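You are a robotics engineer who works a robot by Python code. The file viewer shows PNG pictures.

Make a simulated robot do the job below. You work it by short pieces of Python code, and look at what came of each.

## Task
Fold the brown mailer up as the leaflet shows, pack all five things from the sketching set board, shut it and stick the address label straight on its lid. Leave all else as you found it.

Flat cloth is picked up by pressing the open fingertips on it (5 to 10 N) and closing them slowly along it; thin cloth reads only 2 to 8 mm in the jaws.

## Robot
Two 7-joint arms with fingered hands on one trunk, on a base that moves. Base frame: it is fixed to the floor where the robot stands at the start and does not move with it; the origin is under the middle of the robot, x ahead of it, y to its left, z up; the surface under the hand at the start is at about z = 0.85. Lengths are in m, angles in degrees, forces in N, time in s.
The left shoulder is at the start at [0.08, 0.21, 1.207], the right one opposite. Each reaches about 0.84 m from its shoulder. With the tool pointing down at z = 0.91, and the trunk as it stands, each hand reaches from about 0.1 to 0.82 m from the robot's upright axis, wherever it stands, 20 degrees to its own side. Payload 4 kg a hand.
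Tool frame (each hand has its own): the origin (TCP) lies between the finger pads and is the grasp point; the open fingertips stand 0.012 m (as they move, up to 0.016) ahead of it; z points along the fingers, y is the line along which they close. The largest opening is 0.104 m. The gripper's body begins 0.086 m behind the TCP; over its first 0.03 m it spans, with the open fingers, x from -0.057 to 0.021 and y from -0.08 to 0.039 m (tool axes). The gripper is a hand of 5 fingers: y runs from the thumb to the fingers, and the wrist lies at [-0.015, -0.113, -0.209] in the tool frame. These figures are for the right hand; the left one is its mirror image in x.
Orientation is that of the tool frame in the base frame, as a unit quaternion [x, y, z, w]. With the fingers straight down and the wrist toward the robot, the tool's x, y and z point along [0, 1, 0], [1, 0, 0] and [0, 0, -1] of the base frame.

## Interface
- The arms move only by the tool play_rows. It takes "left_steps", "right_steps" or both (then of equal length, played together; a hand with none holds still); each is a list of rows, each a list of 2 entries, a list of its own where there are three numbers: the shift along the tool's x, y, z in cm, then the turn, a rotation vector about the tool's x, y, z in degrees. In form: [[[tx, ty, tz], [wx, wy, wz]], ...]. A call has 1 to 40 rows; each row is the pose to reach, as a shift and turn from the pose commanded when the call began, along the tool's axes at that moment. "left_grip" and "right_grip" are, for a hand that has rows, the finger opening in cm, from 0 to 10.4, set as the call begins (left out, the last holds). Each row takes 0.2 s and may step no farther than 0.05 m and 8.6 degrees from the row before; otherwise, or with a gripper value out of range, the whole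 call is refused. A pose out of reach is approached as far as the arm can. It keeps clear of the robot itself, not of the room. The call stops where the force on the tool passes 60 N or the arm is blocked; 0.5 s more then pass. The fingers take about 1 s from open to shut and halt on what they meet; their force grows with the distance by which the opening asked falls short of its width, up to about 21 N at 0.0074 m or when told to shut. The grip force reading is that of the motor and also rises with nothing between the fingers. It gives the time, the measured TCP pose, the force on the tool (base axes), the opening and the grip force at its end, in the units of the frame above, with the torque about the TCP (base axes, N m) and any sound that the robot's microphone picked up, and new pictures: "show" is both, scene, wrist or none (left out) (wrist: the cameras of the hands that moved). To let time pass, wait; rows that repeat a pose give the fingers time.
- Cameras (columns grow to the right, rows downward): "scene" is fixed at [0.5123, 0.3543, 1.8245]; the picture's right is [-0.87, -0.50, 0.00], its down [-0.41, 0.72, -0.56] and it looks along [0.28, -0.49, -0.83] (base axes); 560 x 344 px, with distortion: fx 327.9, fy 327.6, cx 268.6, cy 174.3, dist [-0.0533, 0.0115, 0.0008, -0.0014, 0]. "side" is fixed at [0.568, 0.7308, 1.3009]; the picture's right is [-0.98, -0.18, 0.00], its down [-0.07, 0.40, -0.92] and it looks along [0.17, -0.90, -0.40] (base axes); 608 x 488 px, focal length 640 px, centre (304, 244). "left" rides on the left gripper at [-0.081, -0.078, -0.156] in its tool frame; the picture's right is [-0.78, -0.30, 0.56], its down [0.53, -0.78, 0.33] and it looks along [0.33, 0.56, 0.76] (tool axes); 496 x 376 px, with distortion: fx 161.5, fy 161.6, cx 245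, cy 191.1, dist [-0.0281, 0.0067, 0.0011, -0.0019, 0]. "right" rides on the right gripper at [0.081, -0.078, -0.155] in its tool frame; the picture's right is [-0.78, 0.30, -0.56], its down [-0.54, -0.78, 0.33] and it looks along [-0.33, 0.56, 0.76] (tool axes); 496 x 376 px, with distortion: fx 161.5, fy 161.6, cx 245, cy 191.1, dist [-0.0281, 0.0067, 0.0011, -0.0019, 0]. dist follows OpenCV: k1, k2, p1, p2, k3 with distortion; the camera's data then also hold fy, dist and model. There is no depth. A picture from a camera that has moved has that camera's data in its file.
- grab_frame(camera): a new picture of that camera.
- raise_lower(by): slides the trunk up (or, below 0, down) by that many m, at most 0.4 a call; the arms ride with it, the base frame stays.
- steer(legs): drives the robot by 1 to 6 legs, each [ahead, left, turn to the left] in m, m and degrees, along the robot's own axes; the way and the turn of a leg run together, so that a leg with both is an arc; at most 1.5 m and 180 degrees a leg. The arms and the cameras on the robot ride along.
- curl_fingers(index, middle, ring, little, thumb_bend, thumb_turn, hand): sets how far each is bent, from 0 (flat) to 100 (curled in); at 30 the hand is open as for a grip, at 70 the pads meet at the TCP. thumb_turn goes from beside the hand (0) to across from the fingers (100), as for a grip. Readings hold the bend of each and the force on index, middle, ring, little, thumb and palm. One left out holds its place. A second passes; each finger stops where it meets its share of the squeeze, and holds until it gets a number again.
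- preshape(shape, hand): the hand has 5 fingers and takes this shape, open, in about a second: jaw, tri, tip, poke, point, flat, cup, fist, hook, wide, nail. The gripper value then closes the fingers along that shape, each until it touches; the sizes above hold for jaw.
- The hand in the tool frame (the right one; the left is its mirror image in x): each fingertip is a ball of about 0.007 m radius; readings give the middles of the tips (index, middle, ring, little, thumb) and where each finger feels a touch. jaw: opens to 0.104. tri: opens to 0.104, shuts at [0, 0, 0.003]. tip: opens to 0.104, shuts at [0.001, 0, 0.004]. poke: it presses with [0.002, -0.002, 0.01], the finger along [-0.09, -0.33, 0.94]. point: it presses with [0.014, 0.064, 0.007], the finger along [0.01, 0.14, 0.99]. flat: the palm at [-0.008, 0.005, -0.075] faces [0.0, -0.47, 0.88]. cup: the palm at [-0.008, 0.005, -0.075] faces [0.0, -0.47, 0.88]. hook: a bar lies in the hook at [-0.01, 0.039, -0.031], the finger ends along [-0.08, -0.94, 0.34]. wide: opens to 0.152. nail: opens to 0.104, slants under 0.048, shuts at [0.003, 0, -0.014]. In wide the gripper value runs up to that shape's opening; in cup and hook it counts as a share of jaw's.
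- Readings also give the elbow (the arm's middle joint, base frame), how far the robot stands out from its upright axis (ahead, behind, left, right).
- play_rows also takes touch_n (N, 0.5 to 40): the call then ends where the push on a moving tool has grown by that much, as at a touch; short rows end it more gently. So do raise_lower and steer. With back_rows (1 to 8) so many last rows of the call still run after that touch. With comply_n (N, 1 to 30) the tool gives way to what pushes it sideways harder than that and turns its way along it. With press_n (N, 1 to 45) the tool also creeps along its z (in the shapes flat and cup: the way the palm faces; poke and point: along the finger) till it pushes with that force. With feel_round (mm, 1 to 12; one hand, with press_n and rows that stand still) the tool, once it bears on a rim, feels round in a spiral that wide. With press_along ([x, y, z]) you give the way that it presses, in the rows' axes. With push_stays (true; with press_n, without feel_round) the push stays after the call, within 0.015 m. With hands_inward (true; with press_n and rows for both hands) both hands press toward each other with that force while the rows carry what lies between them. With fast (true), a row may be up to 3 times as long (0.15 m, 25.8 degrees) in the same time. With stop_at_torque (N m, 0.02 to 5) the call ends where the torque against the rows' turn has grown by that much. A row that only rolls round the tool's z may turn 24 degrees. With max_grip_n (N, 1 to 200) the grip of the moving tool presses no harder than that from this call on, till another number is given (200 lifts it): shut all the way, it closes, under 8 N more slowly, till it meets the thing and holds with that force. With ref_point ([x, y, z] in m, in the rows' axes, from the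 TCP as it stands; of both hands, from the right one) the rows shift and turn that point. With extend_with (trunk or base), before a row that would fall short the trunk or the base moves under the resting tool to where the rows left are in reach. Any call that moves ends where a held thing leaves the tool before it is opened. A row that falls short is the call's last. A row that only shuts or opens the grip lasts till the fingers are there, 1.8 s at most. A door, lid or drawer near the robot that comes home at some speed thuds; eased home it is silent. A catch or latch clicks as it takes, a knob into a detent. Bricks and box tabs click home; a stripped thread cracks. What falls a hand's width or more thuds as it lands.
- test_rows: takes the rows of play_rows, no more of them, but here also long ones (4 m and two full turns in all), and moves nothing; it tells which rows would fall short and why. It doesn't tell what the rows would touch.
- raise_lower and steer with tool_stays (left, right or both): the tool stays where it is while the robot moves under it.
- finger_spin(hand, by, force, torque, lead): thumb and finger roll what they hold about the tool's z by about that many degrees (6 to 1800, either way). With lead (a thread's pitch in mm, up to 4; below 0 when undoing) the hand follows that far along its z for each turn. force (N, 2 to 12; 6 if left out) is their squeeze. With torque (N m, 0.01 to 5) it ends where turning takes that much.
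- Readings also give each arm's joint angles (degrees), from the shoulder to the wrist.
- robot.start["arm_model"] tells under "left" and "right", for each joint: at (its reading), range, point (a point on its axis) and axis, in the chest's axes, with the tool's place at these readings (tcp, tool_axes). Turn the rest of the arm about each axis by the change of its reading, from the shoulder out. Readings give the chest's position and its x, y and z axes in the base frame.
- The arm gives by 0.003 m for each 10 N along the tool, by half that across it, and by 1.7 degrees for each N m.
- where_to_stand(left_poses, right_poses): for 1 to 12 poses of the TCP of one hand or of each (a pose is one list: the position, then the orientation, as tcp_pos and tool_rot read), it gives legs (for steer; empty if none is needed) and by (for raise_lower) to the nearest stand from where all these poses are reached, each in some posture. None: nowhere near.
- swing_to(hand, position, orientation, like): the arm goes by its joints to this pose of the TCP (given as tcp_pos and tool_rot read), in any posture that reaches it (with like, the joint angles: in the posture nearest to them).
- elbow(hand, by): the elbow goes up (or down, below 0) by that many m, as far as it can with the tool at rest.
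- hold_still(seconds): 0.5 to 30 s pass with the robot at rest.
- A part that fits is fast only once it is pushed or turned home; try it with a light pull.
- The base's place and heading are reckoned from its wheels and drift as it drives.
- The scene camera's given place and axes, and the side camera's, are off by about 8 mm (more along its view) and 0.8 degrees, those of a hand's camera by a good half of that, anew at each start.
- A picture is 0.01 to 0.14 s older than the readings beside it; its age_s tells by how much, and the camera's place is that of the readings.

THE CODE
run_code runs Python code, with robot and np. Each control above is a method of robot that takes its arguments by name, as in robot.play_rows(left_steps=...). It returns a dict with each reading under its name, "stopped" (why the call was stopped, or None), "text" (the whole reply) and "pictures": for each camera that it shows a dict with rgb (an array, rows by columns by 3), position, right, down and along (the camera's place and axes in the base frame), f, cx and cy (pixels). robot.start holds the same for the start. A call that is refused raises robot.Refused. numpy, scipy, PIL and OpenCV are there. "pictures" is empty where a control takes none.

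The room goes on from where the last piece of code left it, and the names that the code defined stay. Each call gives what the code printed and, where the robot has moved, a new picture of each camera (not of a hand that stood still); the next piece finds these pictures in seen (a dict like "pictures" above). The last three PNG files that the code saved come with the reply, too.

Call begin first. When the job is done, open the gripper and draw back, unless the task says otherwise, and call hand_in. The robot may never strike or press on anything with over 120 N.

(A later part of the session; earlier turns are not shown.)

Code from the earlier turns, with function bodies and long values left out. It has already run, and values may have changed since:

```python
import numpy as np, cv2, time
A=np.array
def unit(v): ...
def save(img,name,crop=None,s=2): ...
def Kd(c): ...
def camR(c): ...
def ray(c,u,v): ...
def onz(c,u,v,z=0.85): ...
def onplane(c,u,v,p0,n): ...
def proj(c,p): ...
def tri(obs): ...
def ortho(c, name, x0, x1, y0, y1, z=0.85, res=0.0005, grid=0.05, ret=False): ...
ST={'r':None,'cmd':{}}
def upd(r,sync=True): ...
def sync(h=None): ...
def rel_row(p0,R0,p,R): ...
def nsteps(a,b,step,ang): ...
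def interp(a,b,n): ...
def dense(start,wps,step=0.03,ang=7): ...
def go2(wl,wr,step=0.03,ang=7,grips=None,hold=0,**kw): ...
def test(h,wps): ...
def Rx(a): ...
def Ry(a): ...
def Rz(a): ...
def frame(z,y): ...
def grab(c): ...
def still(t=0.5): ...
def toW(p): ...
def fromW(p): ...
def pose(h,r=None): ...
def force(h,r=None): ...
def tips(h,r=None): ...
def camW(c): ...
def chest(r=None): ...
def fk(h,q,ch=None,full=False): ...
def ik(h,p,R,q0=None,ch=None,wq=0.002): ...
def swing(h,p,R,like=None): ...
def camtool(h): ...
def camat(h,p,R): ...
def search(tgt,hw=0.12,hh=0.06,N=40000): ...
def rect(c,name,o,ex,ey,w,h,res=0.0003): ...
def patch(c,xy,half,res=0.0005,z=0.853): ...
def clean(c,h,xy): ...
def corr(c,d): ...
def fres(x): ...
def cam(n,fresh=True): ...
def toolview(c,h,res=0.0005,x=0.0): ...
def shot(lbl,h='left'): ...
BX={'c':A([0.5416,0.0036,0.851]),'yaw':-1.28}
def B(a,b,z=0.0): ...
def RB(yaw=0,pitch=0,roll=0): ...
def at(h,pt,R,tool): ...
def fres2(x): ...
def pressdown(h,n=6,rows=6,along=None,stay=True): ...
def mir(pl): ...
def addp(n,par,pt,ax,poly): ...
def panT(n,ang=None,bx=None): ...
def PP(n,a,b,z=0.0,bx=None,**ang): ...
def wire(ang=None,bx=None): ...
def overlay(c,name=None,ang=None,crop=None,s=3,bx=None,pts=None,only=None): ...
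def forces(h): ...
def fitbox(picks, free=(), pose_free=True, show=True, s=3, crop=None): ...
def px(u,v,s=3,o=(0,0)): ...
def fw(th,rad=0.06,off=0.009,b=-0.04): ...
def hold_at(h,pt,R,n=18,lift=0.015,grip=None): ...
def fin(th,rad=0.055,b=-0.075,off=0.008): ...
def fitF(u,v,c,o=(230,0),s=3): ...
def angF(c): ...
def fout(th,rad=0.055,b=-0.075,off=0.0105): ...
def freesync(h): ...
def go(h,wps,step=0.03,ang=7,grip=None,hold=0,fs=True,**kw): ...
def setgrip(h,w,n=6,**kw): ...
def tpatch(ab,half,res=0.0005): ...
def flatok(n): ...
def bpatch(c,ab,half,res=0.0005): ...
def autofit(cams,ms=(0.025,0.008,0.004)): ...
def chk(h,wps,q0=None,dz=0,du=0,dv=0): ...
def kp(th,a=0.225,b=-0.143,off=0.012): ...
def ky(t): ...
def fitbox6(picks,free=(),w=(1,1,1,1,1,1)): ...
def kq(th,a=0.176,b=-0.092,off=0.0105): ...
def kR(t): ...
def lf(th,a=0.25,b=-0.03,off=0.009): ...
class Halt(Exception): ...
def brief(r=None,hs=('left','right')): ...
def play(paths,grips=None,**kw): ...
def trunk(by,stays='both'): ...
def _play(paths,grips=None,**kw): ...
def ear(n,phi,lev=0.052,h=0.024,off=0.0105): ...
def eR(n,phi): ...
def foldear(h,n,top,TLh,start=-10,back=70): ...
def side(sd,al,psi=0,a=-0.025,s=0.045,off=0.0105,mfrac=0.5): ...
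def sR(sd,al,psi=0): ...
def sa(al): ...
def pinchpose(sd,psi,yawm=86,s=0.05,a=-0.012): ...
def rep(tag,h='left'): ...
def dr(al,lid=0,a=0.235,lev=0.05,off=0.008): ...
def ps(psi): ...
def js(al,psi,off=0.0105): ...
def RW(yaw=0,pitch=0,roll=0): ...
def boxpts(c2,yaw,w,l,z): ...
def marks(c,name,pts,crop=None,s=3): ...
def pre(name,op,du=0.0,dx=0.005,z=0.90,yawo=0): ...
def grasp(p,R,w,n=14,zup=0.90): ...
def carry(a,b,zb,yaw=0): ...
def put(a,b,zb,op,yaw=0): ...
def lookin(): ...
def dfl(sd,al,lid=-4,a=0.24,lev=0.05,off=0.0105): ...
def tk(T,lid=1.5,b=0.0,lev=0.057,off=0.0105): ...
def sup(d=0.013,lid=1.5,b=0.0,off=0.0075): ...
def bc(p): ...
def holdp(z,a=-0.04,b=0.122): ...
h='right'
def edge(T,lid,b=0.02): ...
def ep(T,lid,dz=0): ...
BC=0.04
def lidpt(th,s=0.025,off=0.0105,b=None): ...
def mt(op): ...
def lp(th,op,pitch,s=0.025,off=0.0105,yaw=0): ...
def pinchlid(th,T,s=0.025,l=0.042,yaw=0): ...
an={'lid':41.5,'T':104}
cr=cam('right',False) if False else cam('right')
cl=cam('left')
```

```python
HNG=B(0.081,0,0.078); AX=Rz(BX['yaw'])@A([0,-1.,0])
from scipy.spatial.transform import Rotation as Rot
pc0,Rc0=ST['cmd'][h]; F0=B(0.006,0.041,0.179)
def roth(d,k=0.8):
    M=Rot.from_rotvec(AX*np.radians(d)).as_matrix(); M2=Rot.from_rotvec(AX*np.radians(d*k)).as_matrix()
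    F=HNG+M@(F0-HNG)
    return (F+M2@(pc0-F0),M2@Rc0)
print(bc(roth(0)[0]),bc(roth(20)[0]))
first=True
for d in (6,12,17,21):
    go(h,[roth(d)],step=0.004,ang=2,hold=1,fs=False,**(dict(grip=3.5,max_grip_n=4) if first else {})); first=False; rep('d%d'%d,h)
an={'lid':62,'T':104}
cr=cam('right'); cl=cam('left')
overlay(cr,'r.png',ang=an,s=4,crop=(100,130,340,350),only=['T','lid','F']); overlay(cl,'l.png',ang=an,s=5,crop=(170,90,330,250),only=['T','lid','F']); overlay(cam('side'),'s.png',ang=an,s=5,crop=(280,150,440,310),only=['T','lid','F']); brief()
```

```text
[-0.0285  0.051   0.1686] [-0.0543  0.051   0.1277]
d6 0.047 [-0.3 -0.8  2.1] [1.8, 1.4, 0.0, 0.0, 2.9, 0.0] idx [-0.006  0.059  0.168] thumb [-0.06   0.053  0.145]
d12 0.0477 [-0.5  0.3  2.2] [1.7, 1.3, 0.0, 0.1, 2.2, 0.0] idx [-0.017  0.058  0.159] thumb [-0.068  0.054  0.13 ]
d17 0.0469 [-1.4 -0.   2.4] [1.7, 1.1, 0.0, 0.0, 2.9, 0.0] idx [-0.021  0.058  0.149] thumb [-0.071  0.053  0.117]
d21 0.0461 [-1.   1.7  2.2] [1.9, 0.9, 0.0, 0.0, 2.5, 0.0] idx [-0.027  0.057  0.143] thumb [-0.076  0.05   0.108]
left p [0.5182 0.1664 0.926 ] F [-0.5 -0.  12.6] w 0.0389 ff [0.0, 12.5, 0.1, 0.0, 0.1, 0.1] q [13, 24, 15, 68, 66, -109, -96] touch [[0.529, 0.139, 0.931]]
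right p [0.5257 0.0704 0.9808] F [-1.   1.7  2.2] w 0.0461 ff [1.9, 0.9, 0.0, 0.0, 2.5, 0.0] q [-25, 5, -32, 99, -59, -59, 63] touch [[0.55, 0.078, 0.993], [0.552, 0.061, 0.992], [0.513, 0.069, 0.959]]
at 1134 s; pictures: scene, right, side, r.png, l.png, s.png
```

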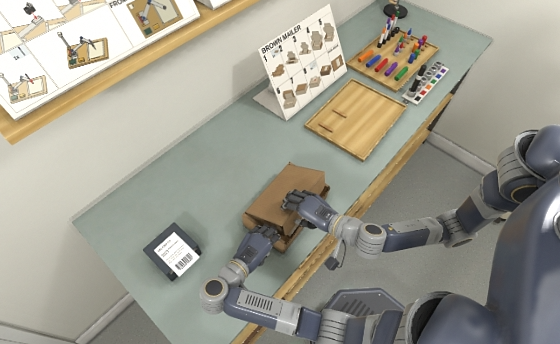

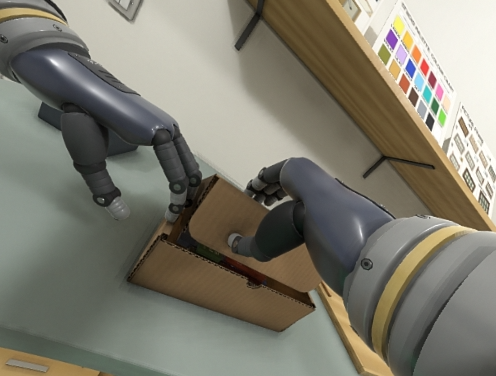

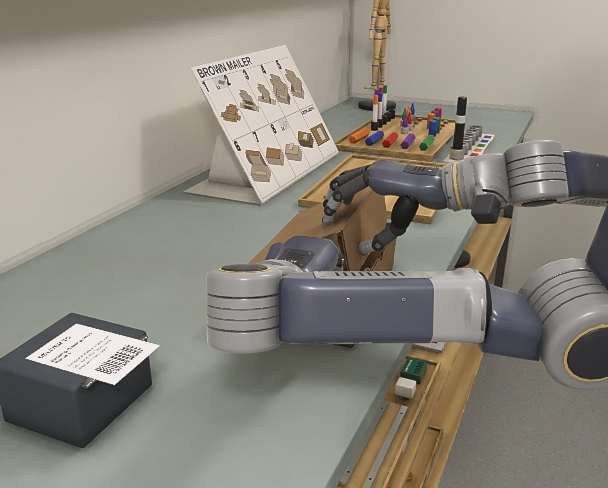

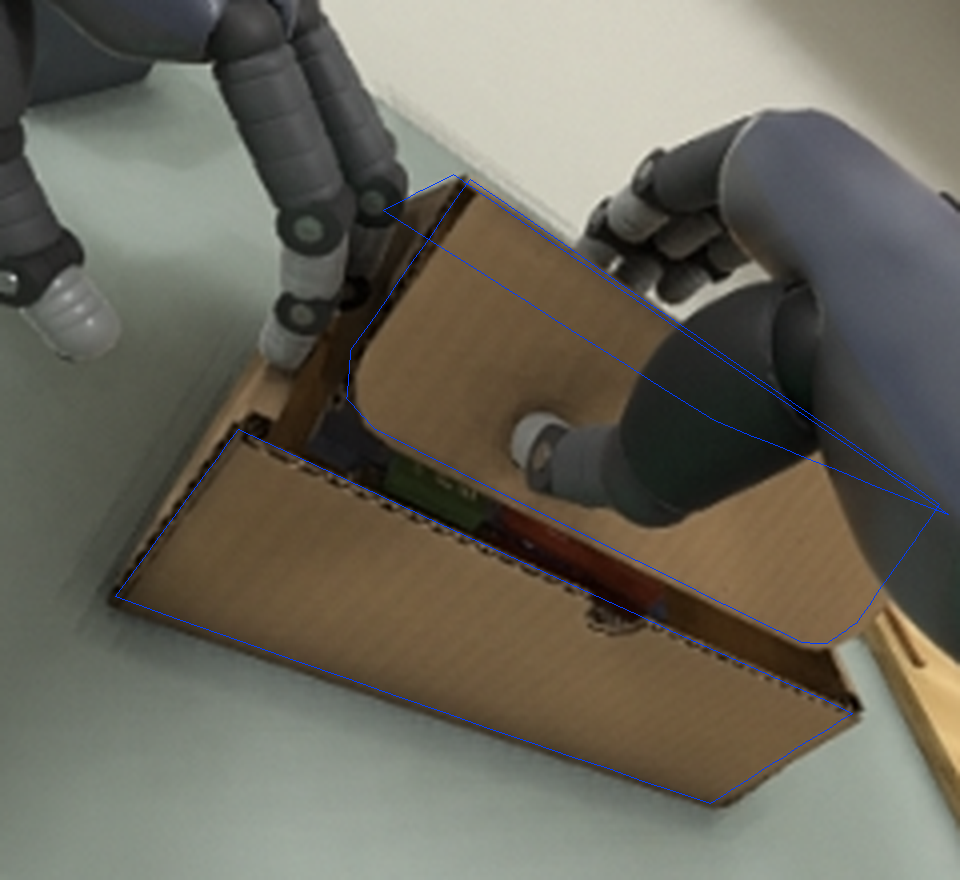

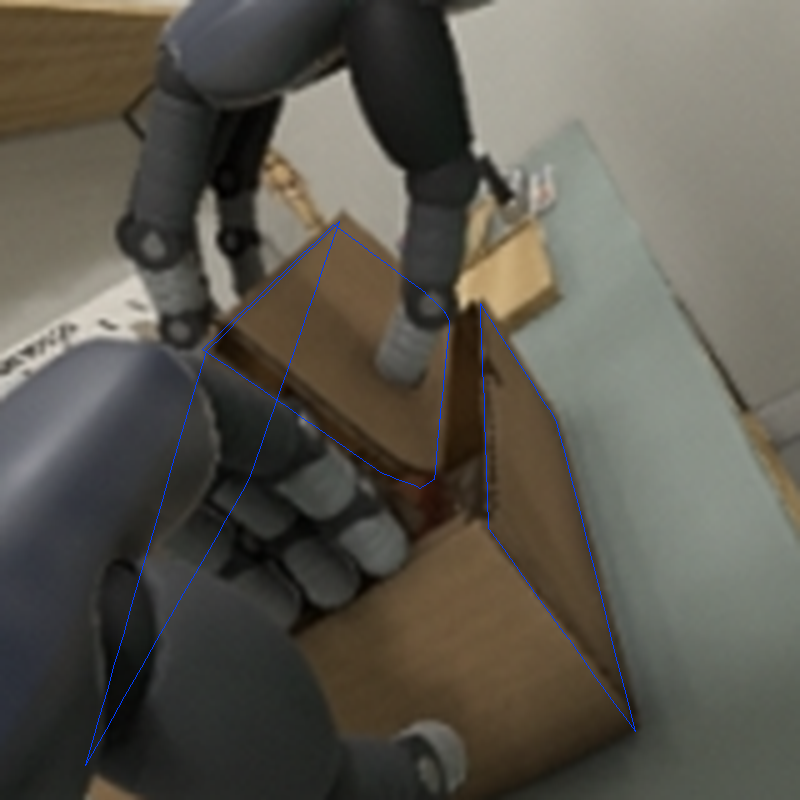

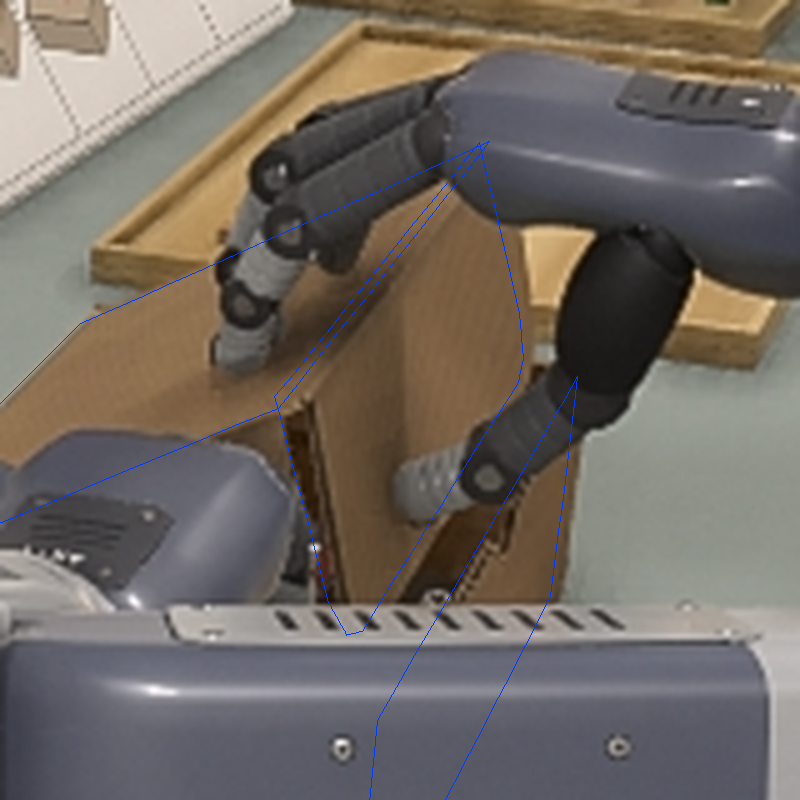

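```python
import inspect
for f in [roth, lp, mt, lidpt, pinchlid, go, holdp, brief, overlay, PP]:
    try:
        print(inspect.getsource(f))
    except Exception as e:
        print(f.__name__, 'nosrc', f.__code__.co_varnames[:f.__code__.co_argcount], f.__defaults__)
brief()
c=cam('side'); save(c['rgb'],'s.png',None,2)
c=cam('right'); save(c['rgb'],'r.png',None,2)
c=cam('left'); save(c['rgb'],'l.png',None,2)
```

```text
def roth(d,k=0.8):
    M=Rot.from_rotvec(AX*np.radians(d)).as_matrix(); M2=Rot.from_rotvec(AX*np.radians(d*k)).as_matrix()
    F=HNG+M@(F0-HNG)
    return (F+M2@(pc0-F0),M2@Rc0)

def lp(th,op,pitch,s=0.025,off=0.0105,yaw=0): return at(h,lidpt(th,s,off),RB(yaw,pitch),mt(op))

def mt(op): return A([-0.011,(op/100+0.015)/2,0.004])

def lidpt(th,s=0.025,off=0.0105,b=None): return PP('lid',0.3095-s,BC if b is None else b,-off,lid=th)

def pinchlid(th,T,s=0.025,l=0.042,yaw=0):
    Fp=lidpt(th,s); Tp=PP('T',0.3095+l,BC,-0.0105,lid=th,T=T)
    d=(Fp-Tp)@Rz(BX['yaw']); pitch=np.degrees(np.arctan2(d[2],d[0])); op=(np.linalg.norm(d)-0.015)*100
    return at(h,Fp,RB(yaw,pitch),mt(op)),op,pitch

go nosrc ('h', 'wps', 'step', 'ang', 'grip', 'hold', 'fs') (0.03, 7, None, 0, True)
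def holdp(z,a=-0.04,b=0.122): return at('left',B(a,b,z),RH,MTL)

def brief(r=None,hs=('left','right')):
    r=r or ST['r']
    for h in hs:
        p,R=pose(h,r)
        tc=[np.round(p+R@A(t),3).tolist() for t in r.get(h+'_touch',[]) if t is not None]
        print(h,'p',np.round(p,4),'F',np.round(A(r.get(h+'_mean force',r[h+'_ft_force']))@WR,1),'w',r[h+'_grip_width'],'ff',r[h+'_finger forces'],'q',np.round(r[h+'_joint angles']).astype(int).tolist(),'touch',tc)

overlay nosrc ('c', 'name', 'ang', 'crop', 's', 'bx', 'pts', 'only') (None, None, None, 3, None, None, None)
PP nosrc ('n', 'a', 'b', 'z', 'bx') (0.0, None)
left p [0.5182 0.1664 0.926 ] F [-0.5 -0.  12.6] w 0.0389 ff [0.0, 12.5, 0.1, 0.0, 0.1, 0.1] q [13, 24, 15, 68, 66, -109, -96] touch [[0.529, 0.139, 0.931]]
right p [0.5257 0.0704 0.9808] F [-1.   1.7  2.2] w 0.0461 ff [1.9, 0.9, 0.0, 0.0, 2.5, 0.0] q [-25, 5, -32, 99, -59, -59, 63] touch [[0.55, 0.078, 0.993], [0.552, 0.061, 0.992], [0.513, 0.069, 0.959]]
at 1134 s; pictures: s.png, r.png, l.png
```

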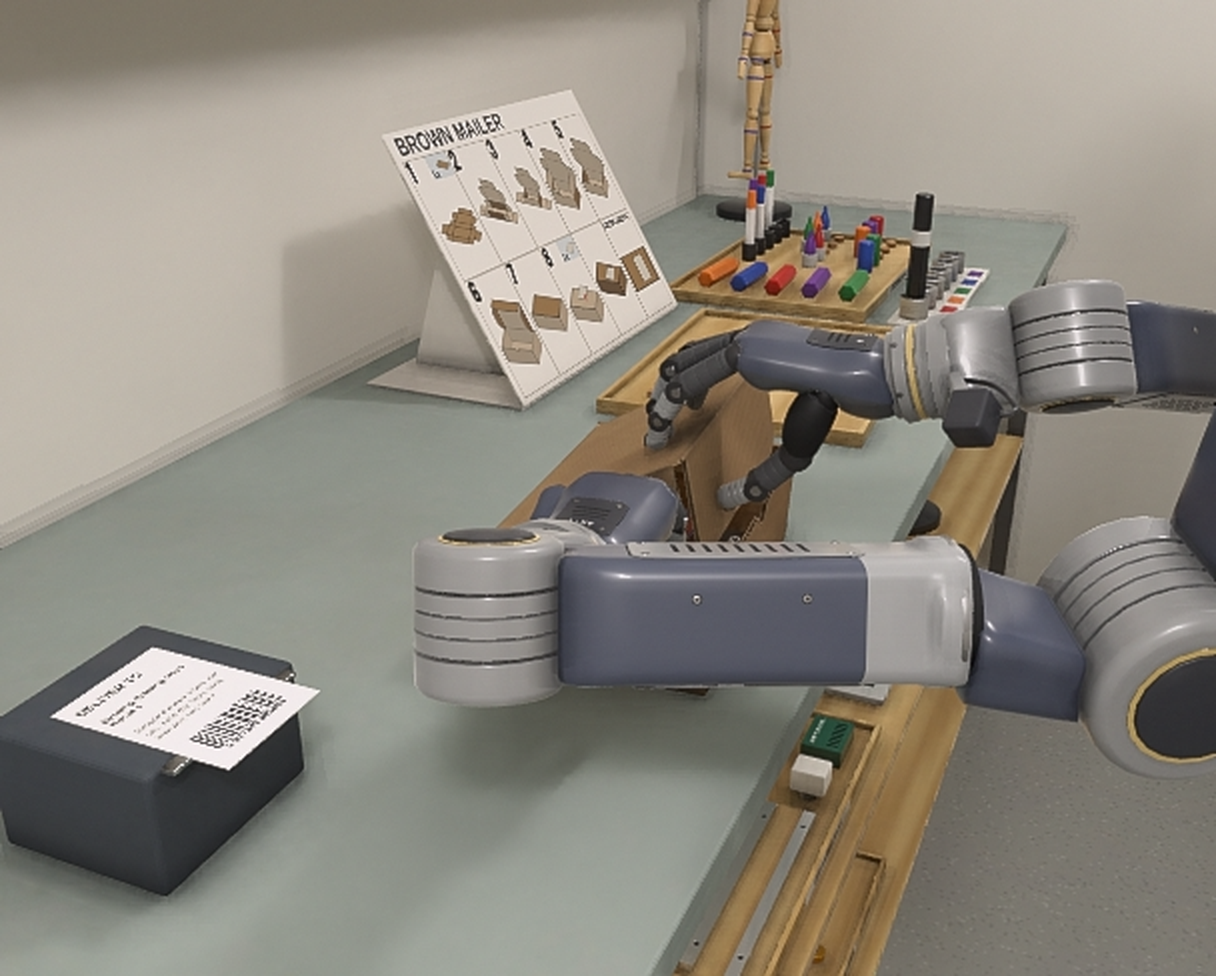

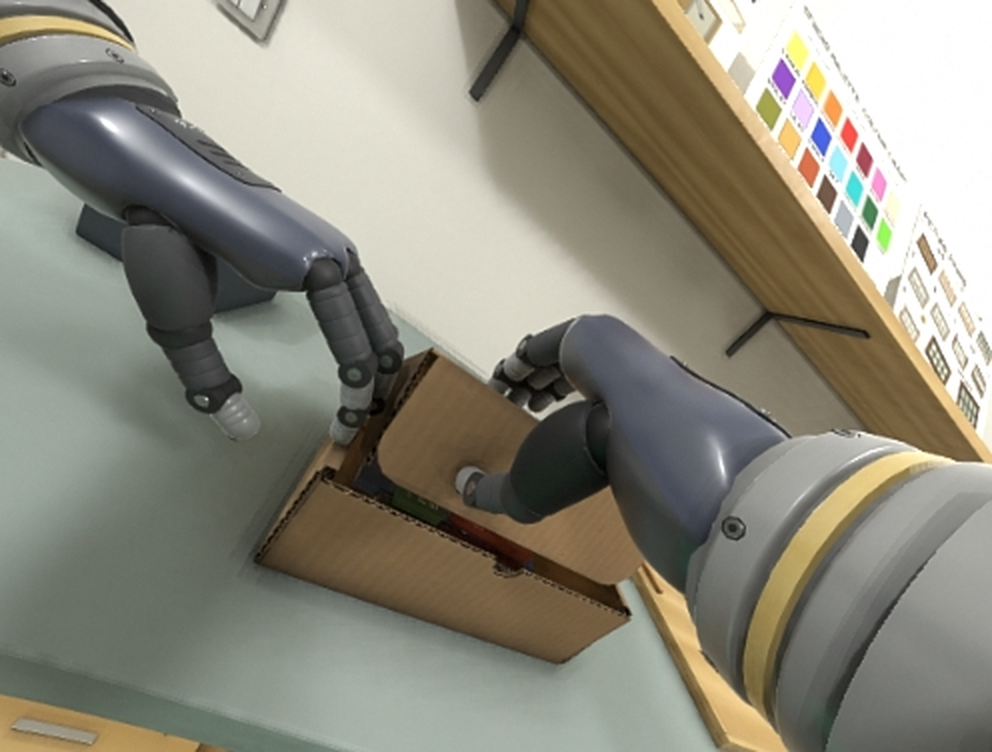

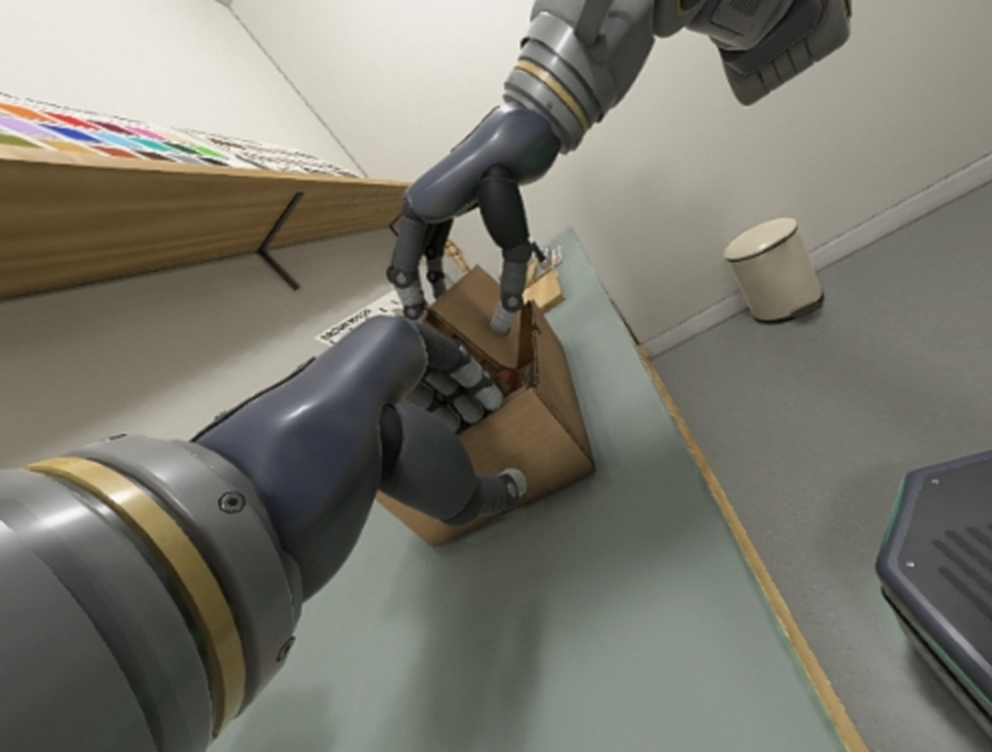

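```python
h='right'
r=go(h,[roth(25)],step=0.004,ang=2,hold=1,fs=False)
brief()
print([np.round(bc(t),3).tolist() for t in tips('right')])
print([np.round(bc(t),3).tolist() for t in tips('left')])
c=cam('right'); save(c['rgb'],'r.png',(110,140,340,350),4)
c=cam('left'); save(c['rgb'],'l.png',(170,100,330,260),5)
```

```text
left p [0.518  0.1664 0.926 ] F [ 0.1 -1.  13. ] w 0.0389 ff [0.1, 12.7, 0.0, 0.0, 0.1, 0.0] q [13, 24, 15, 68, 66, -109, -96] touch [[0.53, 0.139, 0.931]]
right p [0.5222 0.0709 0.9721] F [-1.3  0.1  1.9] w 0.0455 ff [2.4, 0.8, 0.0, 0.1, 2.1, 0.1] q [-25, 3, -32, 97, -66, -57, 69] touch [[0.545, 0.079, 0.984], [0.546, 0.062, 0.984], [0.509, 0.069, 0.95]]
[[-0.031, 0.058, 0.136], [-0.031, 0.041, 0.136], [-0.026, 0.024, 0.146], [-0.044, 0.01, 0.147], [-0.078, 0.051, 0.098]]
[[-0.06, 0.123, 0.085], [-0.042, 0.123, 0.085], [-0.026, 0.125, 0.088], [-0.011, 0.132, 0.1], [-0.055, 0.167, 0.054]]
at 1135 s; pictures: scene, right, side, r.png, l.png
```

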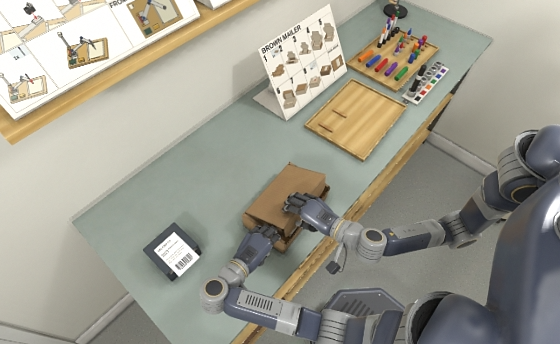

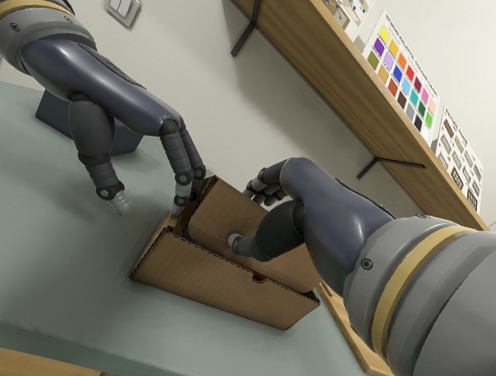

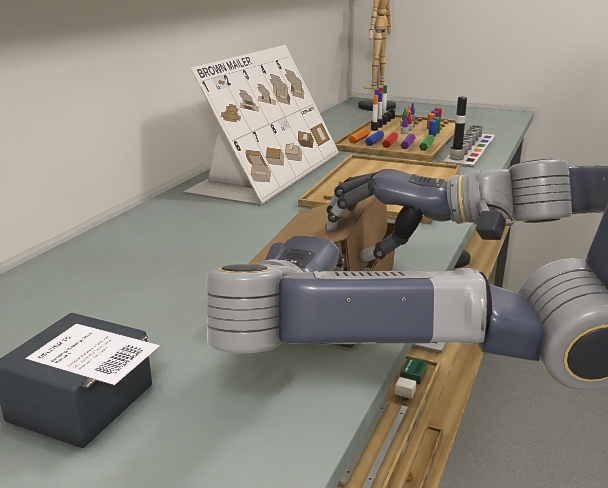

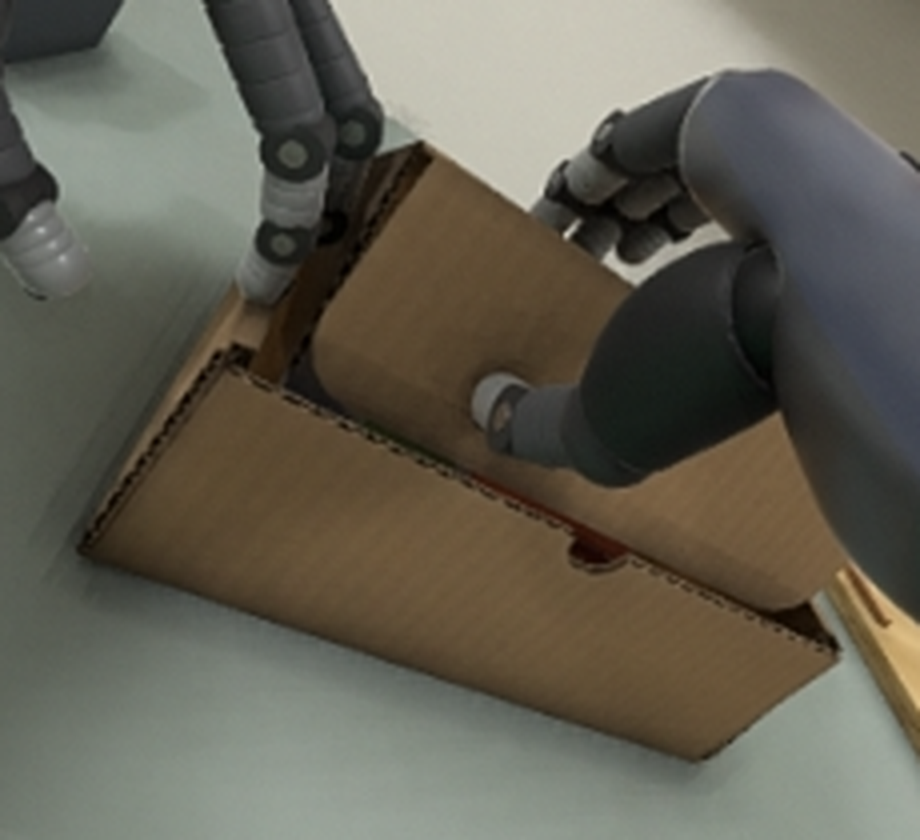

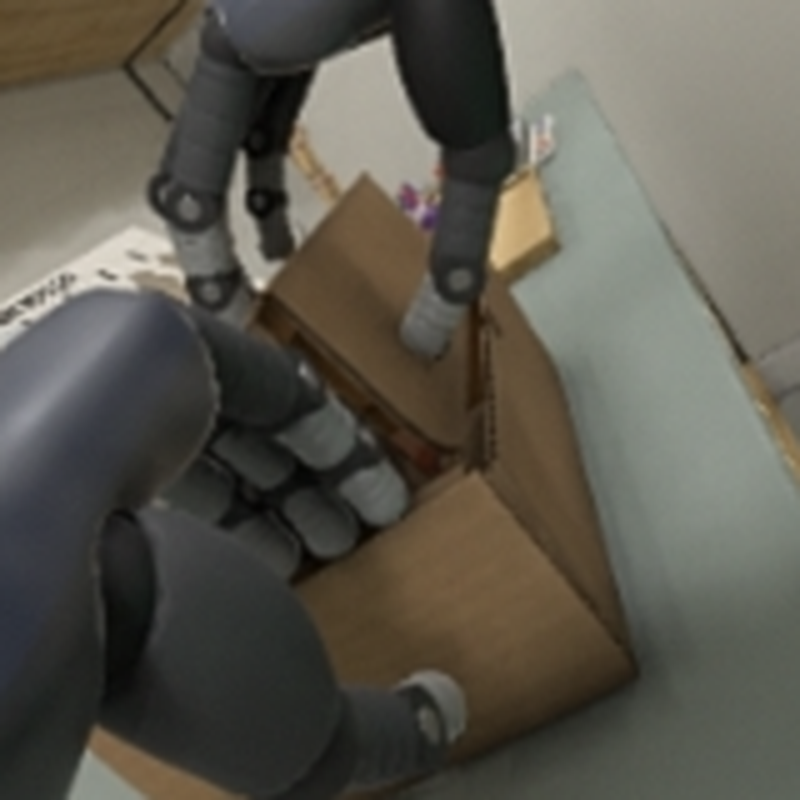

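```python
r=go(h,[roth(27),roth(29.3)],step=0.004,ang=2,hold=1,fs=False)
brief()
print([np.round(bc(t),3).tolist() for t in tips('right')])
c=cam('right'); save(c['rgb'],'r.png',(110,140,340,350),4)
c=cam('left'); save(c['rgb'],'l.png',(170,100,330,260),5)
```

```text
left p [0.518  0.1664 0.926 ] F [-0.8  0.4 12.6] w 0.0389 ff [0.0, 12.9, 0.0, 0.0, 0.0, 0.1] q [13, 24, 15, 68, 66, -109, -96] touch [[0.53, 0.14, 0.931]]
right p [0.5196 0.0701 0.9611] F [-2.  -0.4  2.1] w 0.0434 ff [2.4, 0.7, 0.0, 0.0, 2.5, 0.0] q [-25, 1, -32, 94, -74, -54, 77] touch [[0.542, 0.079, 0.975], [0.543, 0.061, 0.975], [0.509, 0.07, 0.939]]
[[-0.035, 0.058, 0.126], [-0.035, 0.04, 0.126], [-0.03, 0.024, 0.137], [-0.049, 0.009, 0.137], [-0.078, 0.053, 0.087]]
at 1136 s; pictures: scene, right, side, r.png, l.png
```

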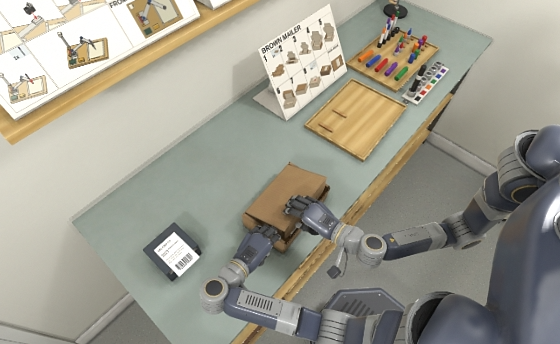

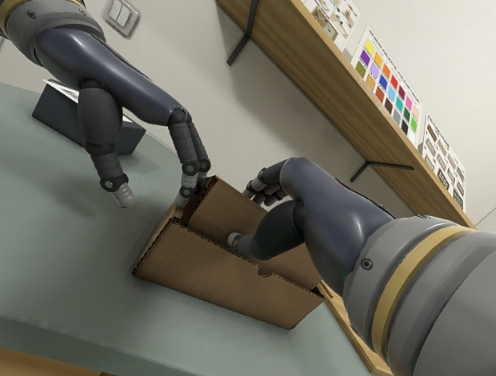

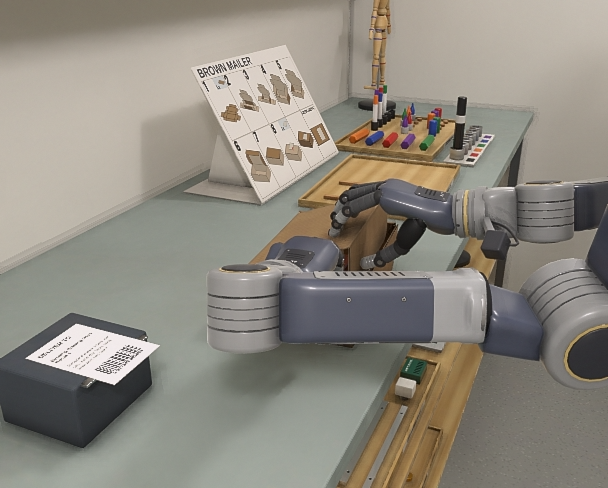

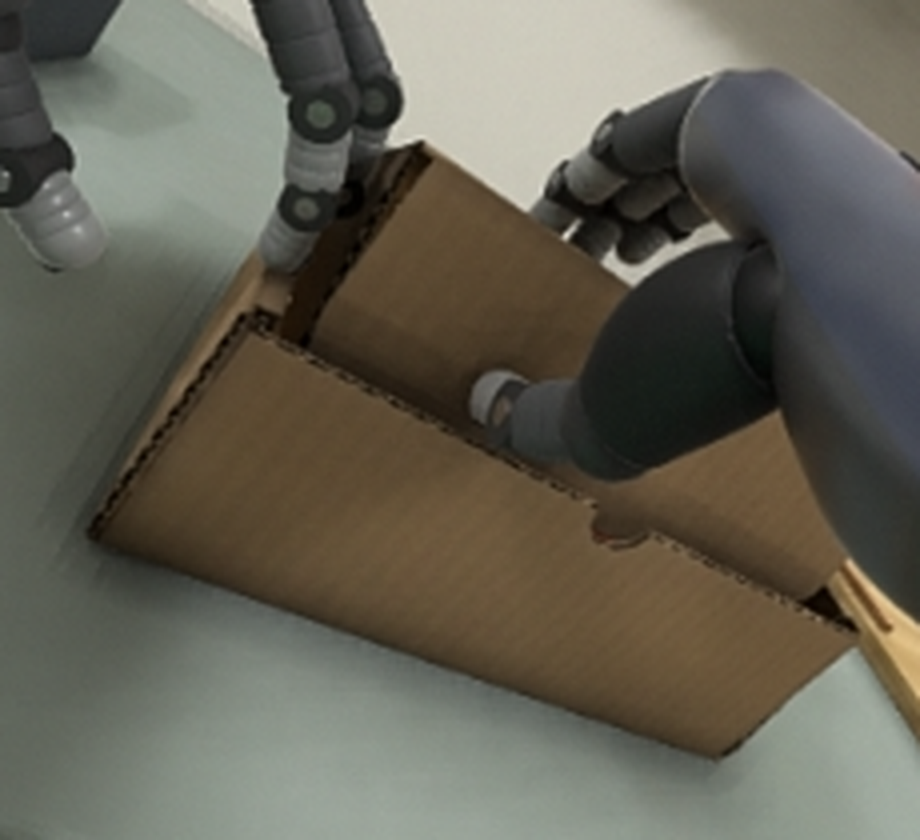

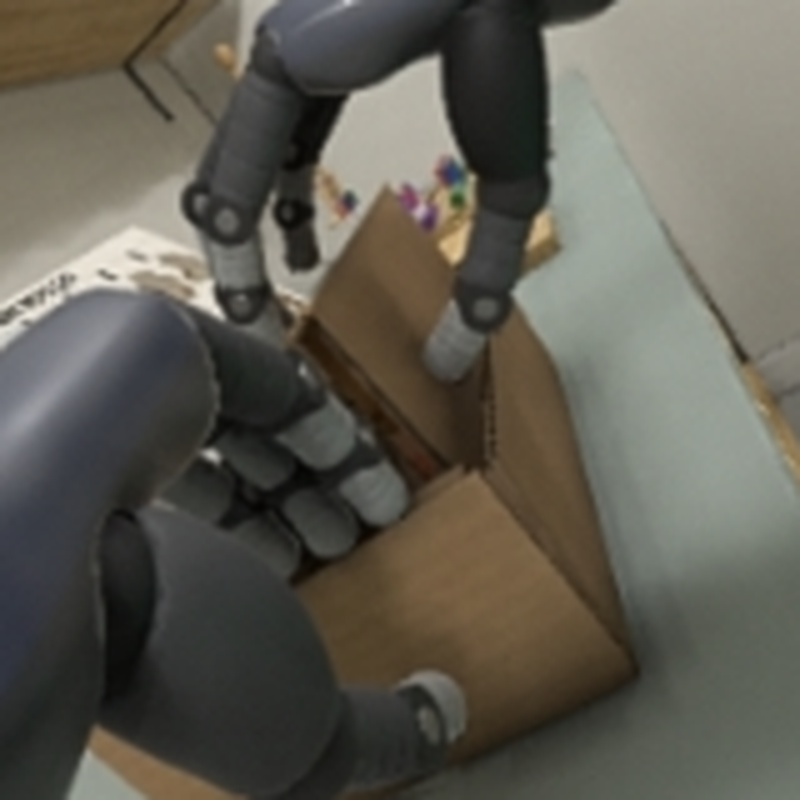

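```python
from scipy.optimize import least_squares
tp=tips('right')[1]
sol=least_squares(lambda x:(lidpt(x[0],x[1])-tp),[70,0.025]); print(sol.x, sol.fun)
p,R=pose('right'); yb=R[:,1]@Rz(BX['yaw']); print('pitch',np.degrees(np.arctan2(yb[2],yb[0])), yb)
th0,s0=sol.x
for th in [th0,80,90,92]: print(th,np.round(bc(lidpt(th,s0)),4))
wps=[lp(th0,3.8,30,s0),lp(th0,3.8,20,s0),lp(80,3.8,20,s0),lp(90,3.8,25,s0)]
for w in wps:
    print(np.round(bc(w[0]+w[1]@A([0,-0.027,0.003])),3))
print(test('right',wps))
print(chk('right',wps))
print([ (j['range']) for j in robot.start['arm_model']['right']['joints']] if 'joints' in robot.start['arm_model']['right'] else robot.start['arm_model']['right'])
```

```text
[72.922   0.0262] [ 0.     -0.0005 -0.    ]
pitch 43.904908484531326 [0.7205 0.0015 0.6935]
72.92195315837648 [-0.0349  0.04    0.1265]
80 [-0.0402  0.04    0.1117]
90 [-0.0444  0.04    0.0901]
92 [-0.0448  0.04    0.0857]
[-0.082  0.051  0.101]
[-0.086  0.051  0.109]
[-0.091  0.051  0.094]
[-0.093  0.051  0.068]
every row is in reach
right fingertips at the last pose, as now bent (base frame): [[0.669, -0.039, 0.946], [0.667, -0.056, 0.947], [0.672, -0.073, 0.954], [0.653, -0.085, 0.961], [0.616, -0.036, 0.922]]
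r [0.521 0.07  0.97 ] err 0.0000 0.0 [-24.   8. -31. 100. -49. -64.  56.] elb [ 0.16 -0.2   0.99] wr [0.32 0.04 1.09]
r [0.519 0.07  0.975] err 0.0000 0.0 [-25.  14. -29. 101. -35. -75.  47.] elb [ 0.19 -0.18  0.99] wr [0.34 0.04 1.13]
r [0.514 0.069 0.96 ] err 0.0000 0.0 [-25.  12. -29. 100. -36. -72.  49.] elb [ 0.18 -0.19  0.99] wr [0.34 0.04 1.12]
r [0.51  0.069 0.936] err 0.0000 0.0 [-25.   7. -30.  98. -46. -64.  56.] elb [ 0.16 -0.2   0.99] wr [0.32 0.04 1.08]
None
{'at': [-1.86, 51.52, -2.62, 89.45, -0.5, -103.9, 3.89], 'range': [[-107.0, 107.0], [-66.0, 124.0], [-147.0, 147.0], [2.0, 147.0], [-164.0, 164.0], [-115.0, 115.0], [-172.0, 172.0]], 'point': [[0.076, -0.2103, 0.0703], [0.0762, -0.2103, 0.0003], [0.1468, -0.2079, -0.0555], [0.2992, -0.2039, -0.2013], [0.3436, -0.198, -0.1141], [0.4711, -0.1846, 0.0446], [0.5135, -0.1846, -0.0111]], 'axis': [[0.0031, 0.0002, -1.0], [0.0325, -0.9995, -0.0001], [0.7843, 0.0256, -0.6198], [0.0609, -0.9975, 0.0358], [0.6249, 0.0661, 0.7779], [0.0541, -0.9977, 0.0413], [0.606, -0.0001, -0.7955]], 'slides': [False, False, False, False, False, False, False], 'tcp': [0.5856, -0.1696, -0.164], 'tool_axes': [[-0.0001, 1.0, -0.0002], [1.0, 0.0001, 0.0052], [0.0052, -0.0002, -1.0]]}
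at 1136 s; pictures: scene, side
```

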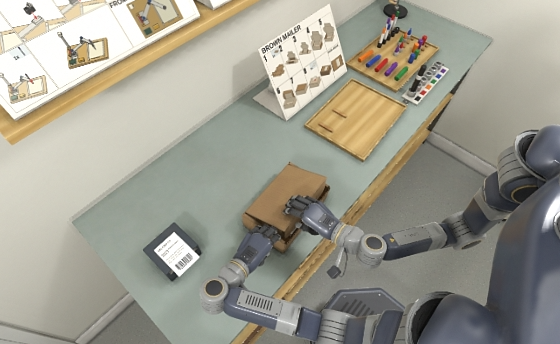

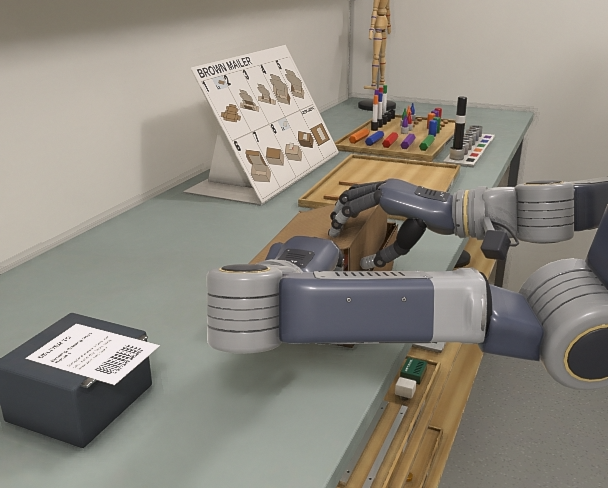

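```python
r=go(h,[lp(th0+0.5,4.5,38,s0),lp(th0+1,4.5,28,s0)],step=0.004,ang=2.5,grip=4.6,hold=1,fs=False,max_grip_n=200)
brief()
print([np.round(bc(t),3).tolist() for t in tips('right')])
r=go(h,[lp(th0+2,6.0,22,s0)],step=0.005,ang=2.5,grip=6.0,hold=1,fs=False)
brief()
print([np.round(bc(t),3).tolist() for t in tips('right')])
c=cam('right'); save(c['rgb'],'r.png',(110,140,340,350),4)
c=cam('left'); save(c['rgb'],'l.png',(170,100,330,260),5)
```

```text
left p [0.518  0.1665 0.9259] F [-1.1 -0.4 12.5] w 0.0389 ff [0.1, 13.2, 0.0, 0.0, 0.1, 0.0] q [13, 24, 15, 68, 66, -109, -96] touch [[0.53, 0.139, 0.931]]
right p [0.5179 0.0689 0.9683] F [ 0.3 -0.4  2.5] w 0.0467 ff [1.4, 0.7, 0.4, 0.0, 0.0, 0.1] q [-25, 8, -31, 101, -47, -66, 55] touch [[0.546, 0.077, 0.975], [0.547, 0.06, 0.975]]
[[-0.031, 0.056, 0.126], [-0.032, 0.04, 0.127], [-0.036, 0.023, 0.129], [-0.043, 0.008, 0.141], [-0.085, 0.05, 0.099]]
left p [0.5192 0.1662 0.9251] F [-1.5  1.  13.8] w 0.0388 ff [0.0, 14.2, 0.0, 0.1, 0.1, 0.0] q [13, 24, 15, 68, 66, -110, -96] touch [[0.532, 0.138, 0.931]]
right p [0.5084 0.0695 0.9675] F [ 1.6 -0.2  1.5] w 0.0608 ff [0.3, 2.2, 0.1, 0.1, 0.0, 0.1] q [-25, 11, -30, 102, -40, -72, 51] touch [[0.542, 0.078, 0.973], [0.548, 0.06, 0.971]]
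[[-0.034, 0.057, 0.125], [-0.034, 0.041, 0.125], [-0.037, 0.025, 0.128], [-0.04, 0.01, 0.14], [-0.106, 0.052, 0.097]]
at 1139 s; pictures: scene, right, side, r.png, l.png
```

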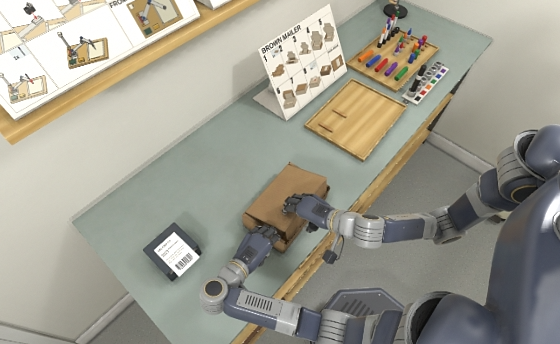

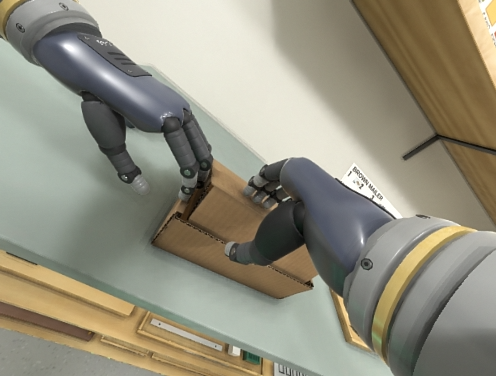

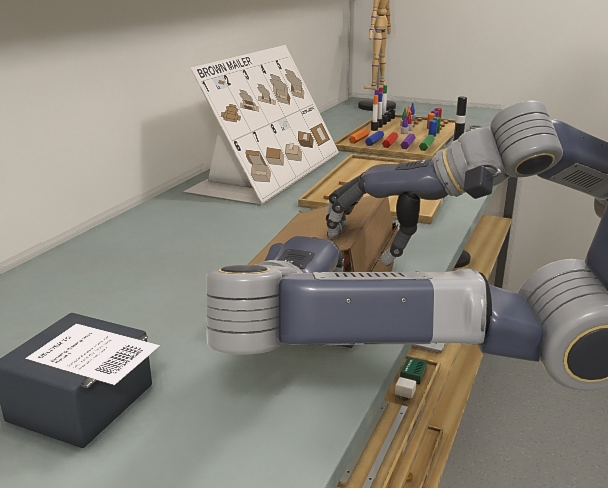

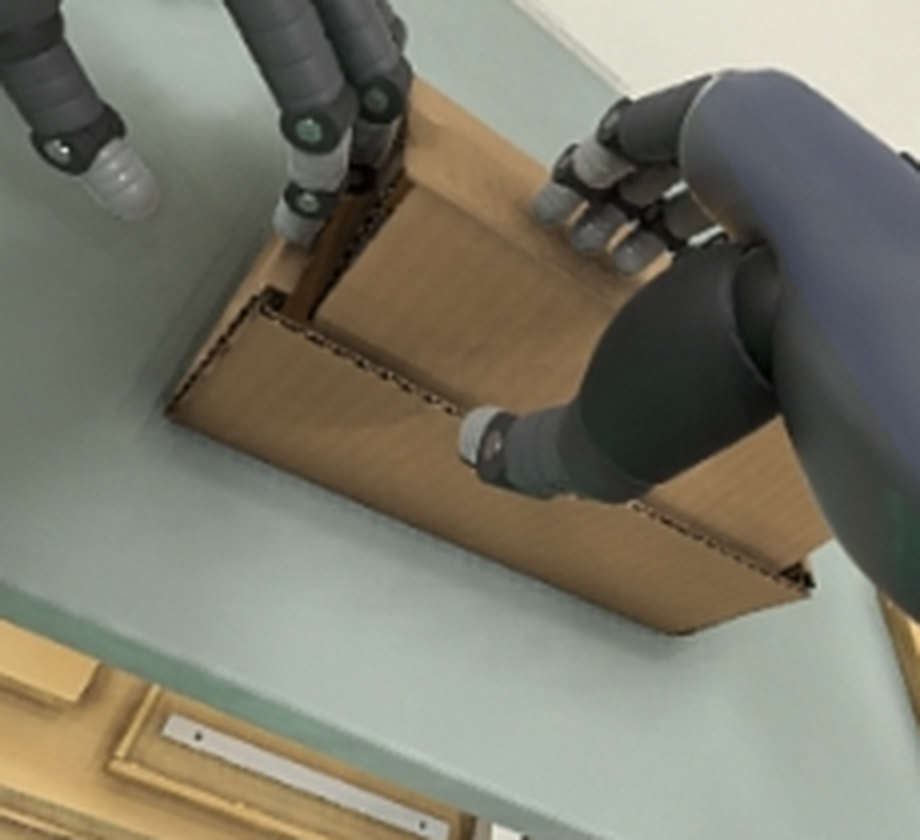

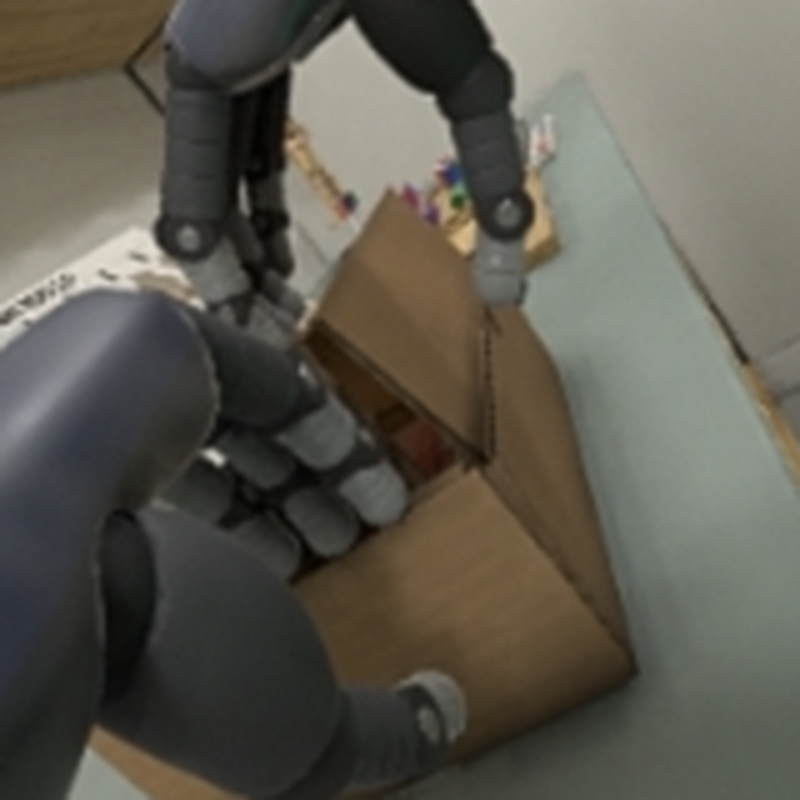

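```python
r=go(h,[lp(78,6.0,22,s0),lp(82,6.0,22,s0)],step=0.004,ang=2.5,hold=1,fs=False,touch_n=8)
print(r['stopped']); brief()
print([np.round(bc(t),3).tolist() for t in tips('right')])
c=cam('right'); save(c['rgb'],'r.png',(110,140,340,350),4)
c=cam('left'); save(c['rgb'],'l.png',(170,100,330,260),5)
```

```text
None
left p [0.5192 0.1665 0.9251] F [-1.8  3.2 12.1] w 0.0389 ff [0.0, 25.3, 0.0, 0.0, 0.0, 0.0] q [13, 24, 15, 68, 66, -110, -96] touch [[0.532, 0.14, 0.931]]
right p [0.5049 0.0705 0.9553] F [ 2.2 -1.9  6.4] w 0.0607 ff [0.7, 6.2, 0.0, 0.0, 0.0, 0.0] q [-25, 9, -30, 101, -42, -70, 53] touch [[0.539, 0.079, 0.961], [0.544, 0.062, 0.959]]
[[-0.039, 0.059, 0.113], [-0.039, 0.042, 0.113], [-0.04, 0.026, 0.116], [-0.044, 0.011, 0.128], [-0.109, 0.053, 0.085]]
at 1141 s; pictures: scene, right, side, r.png, l.png
```

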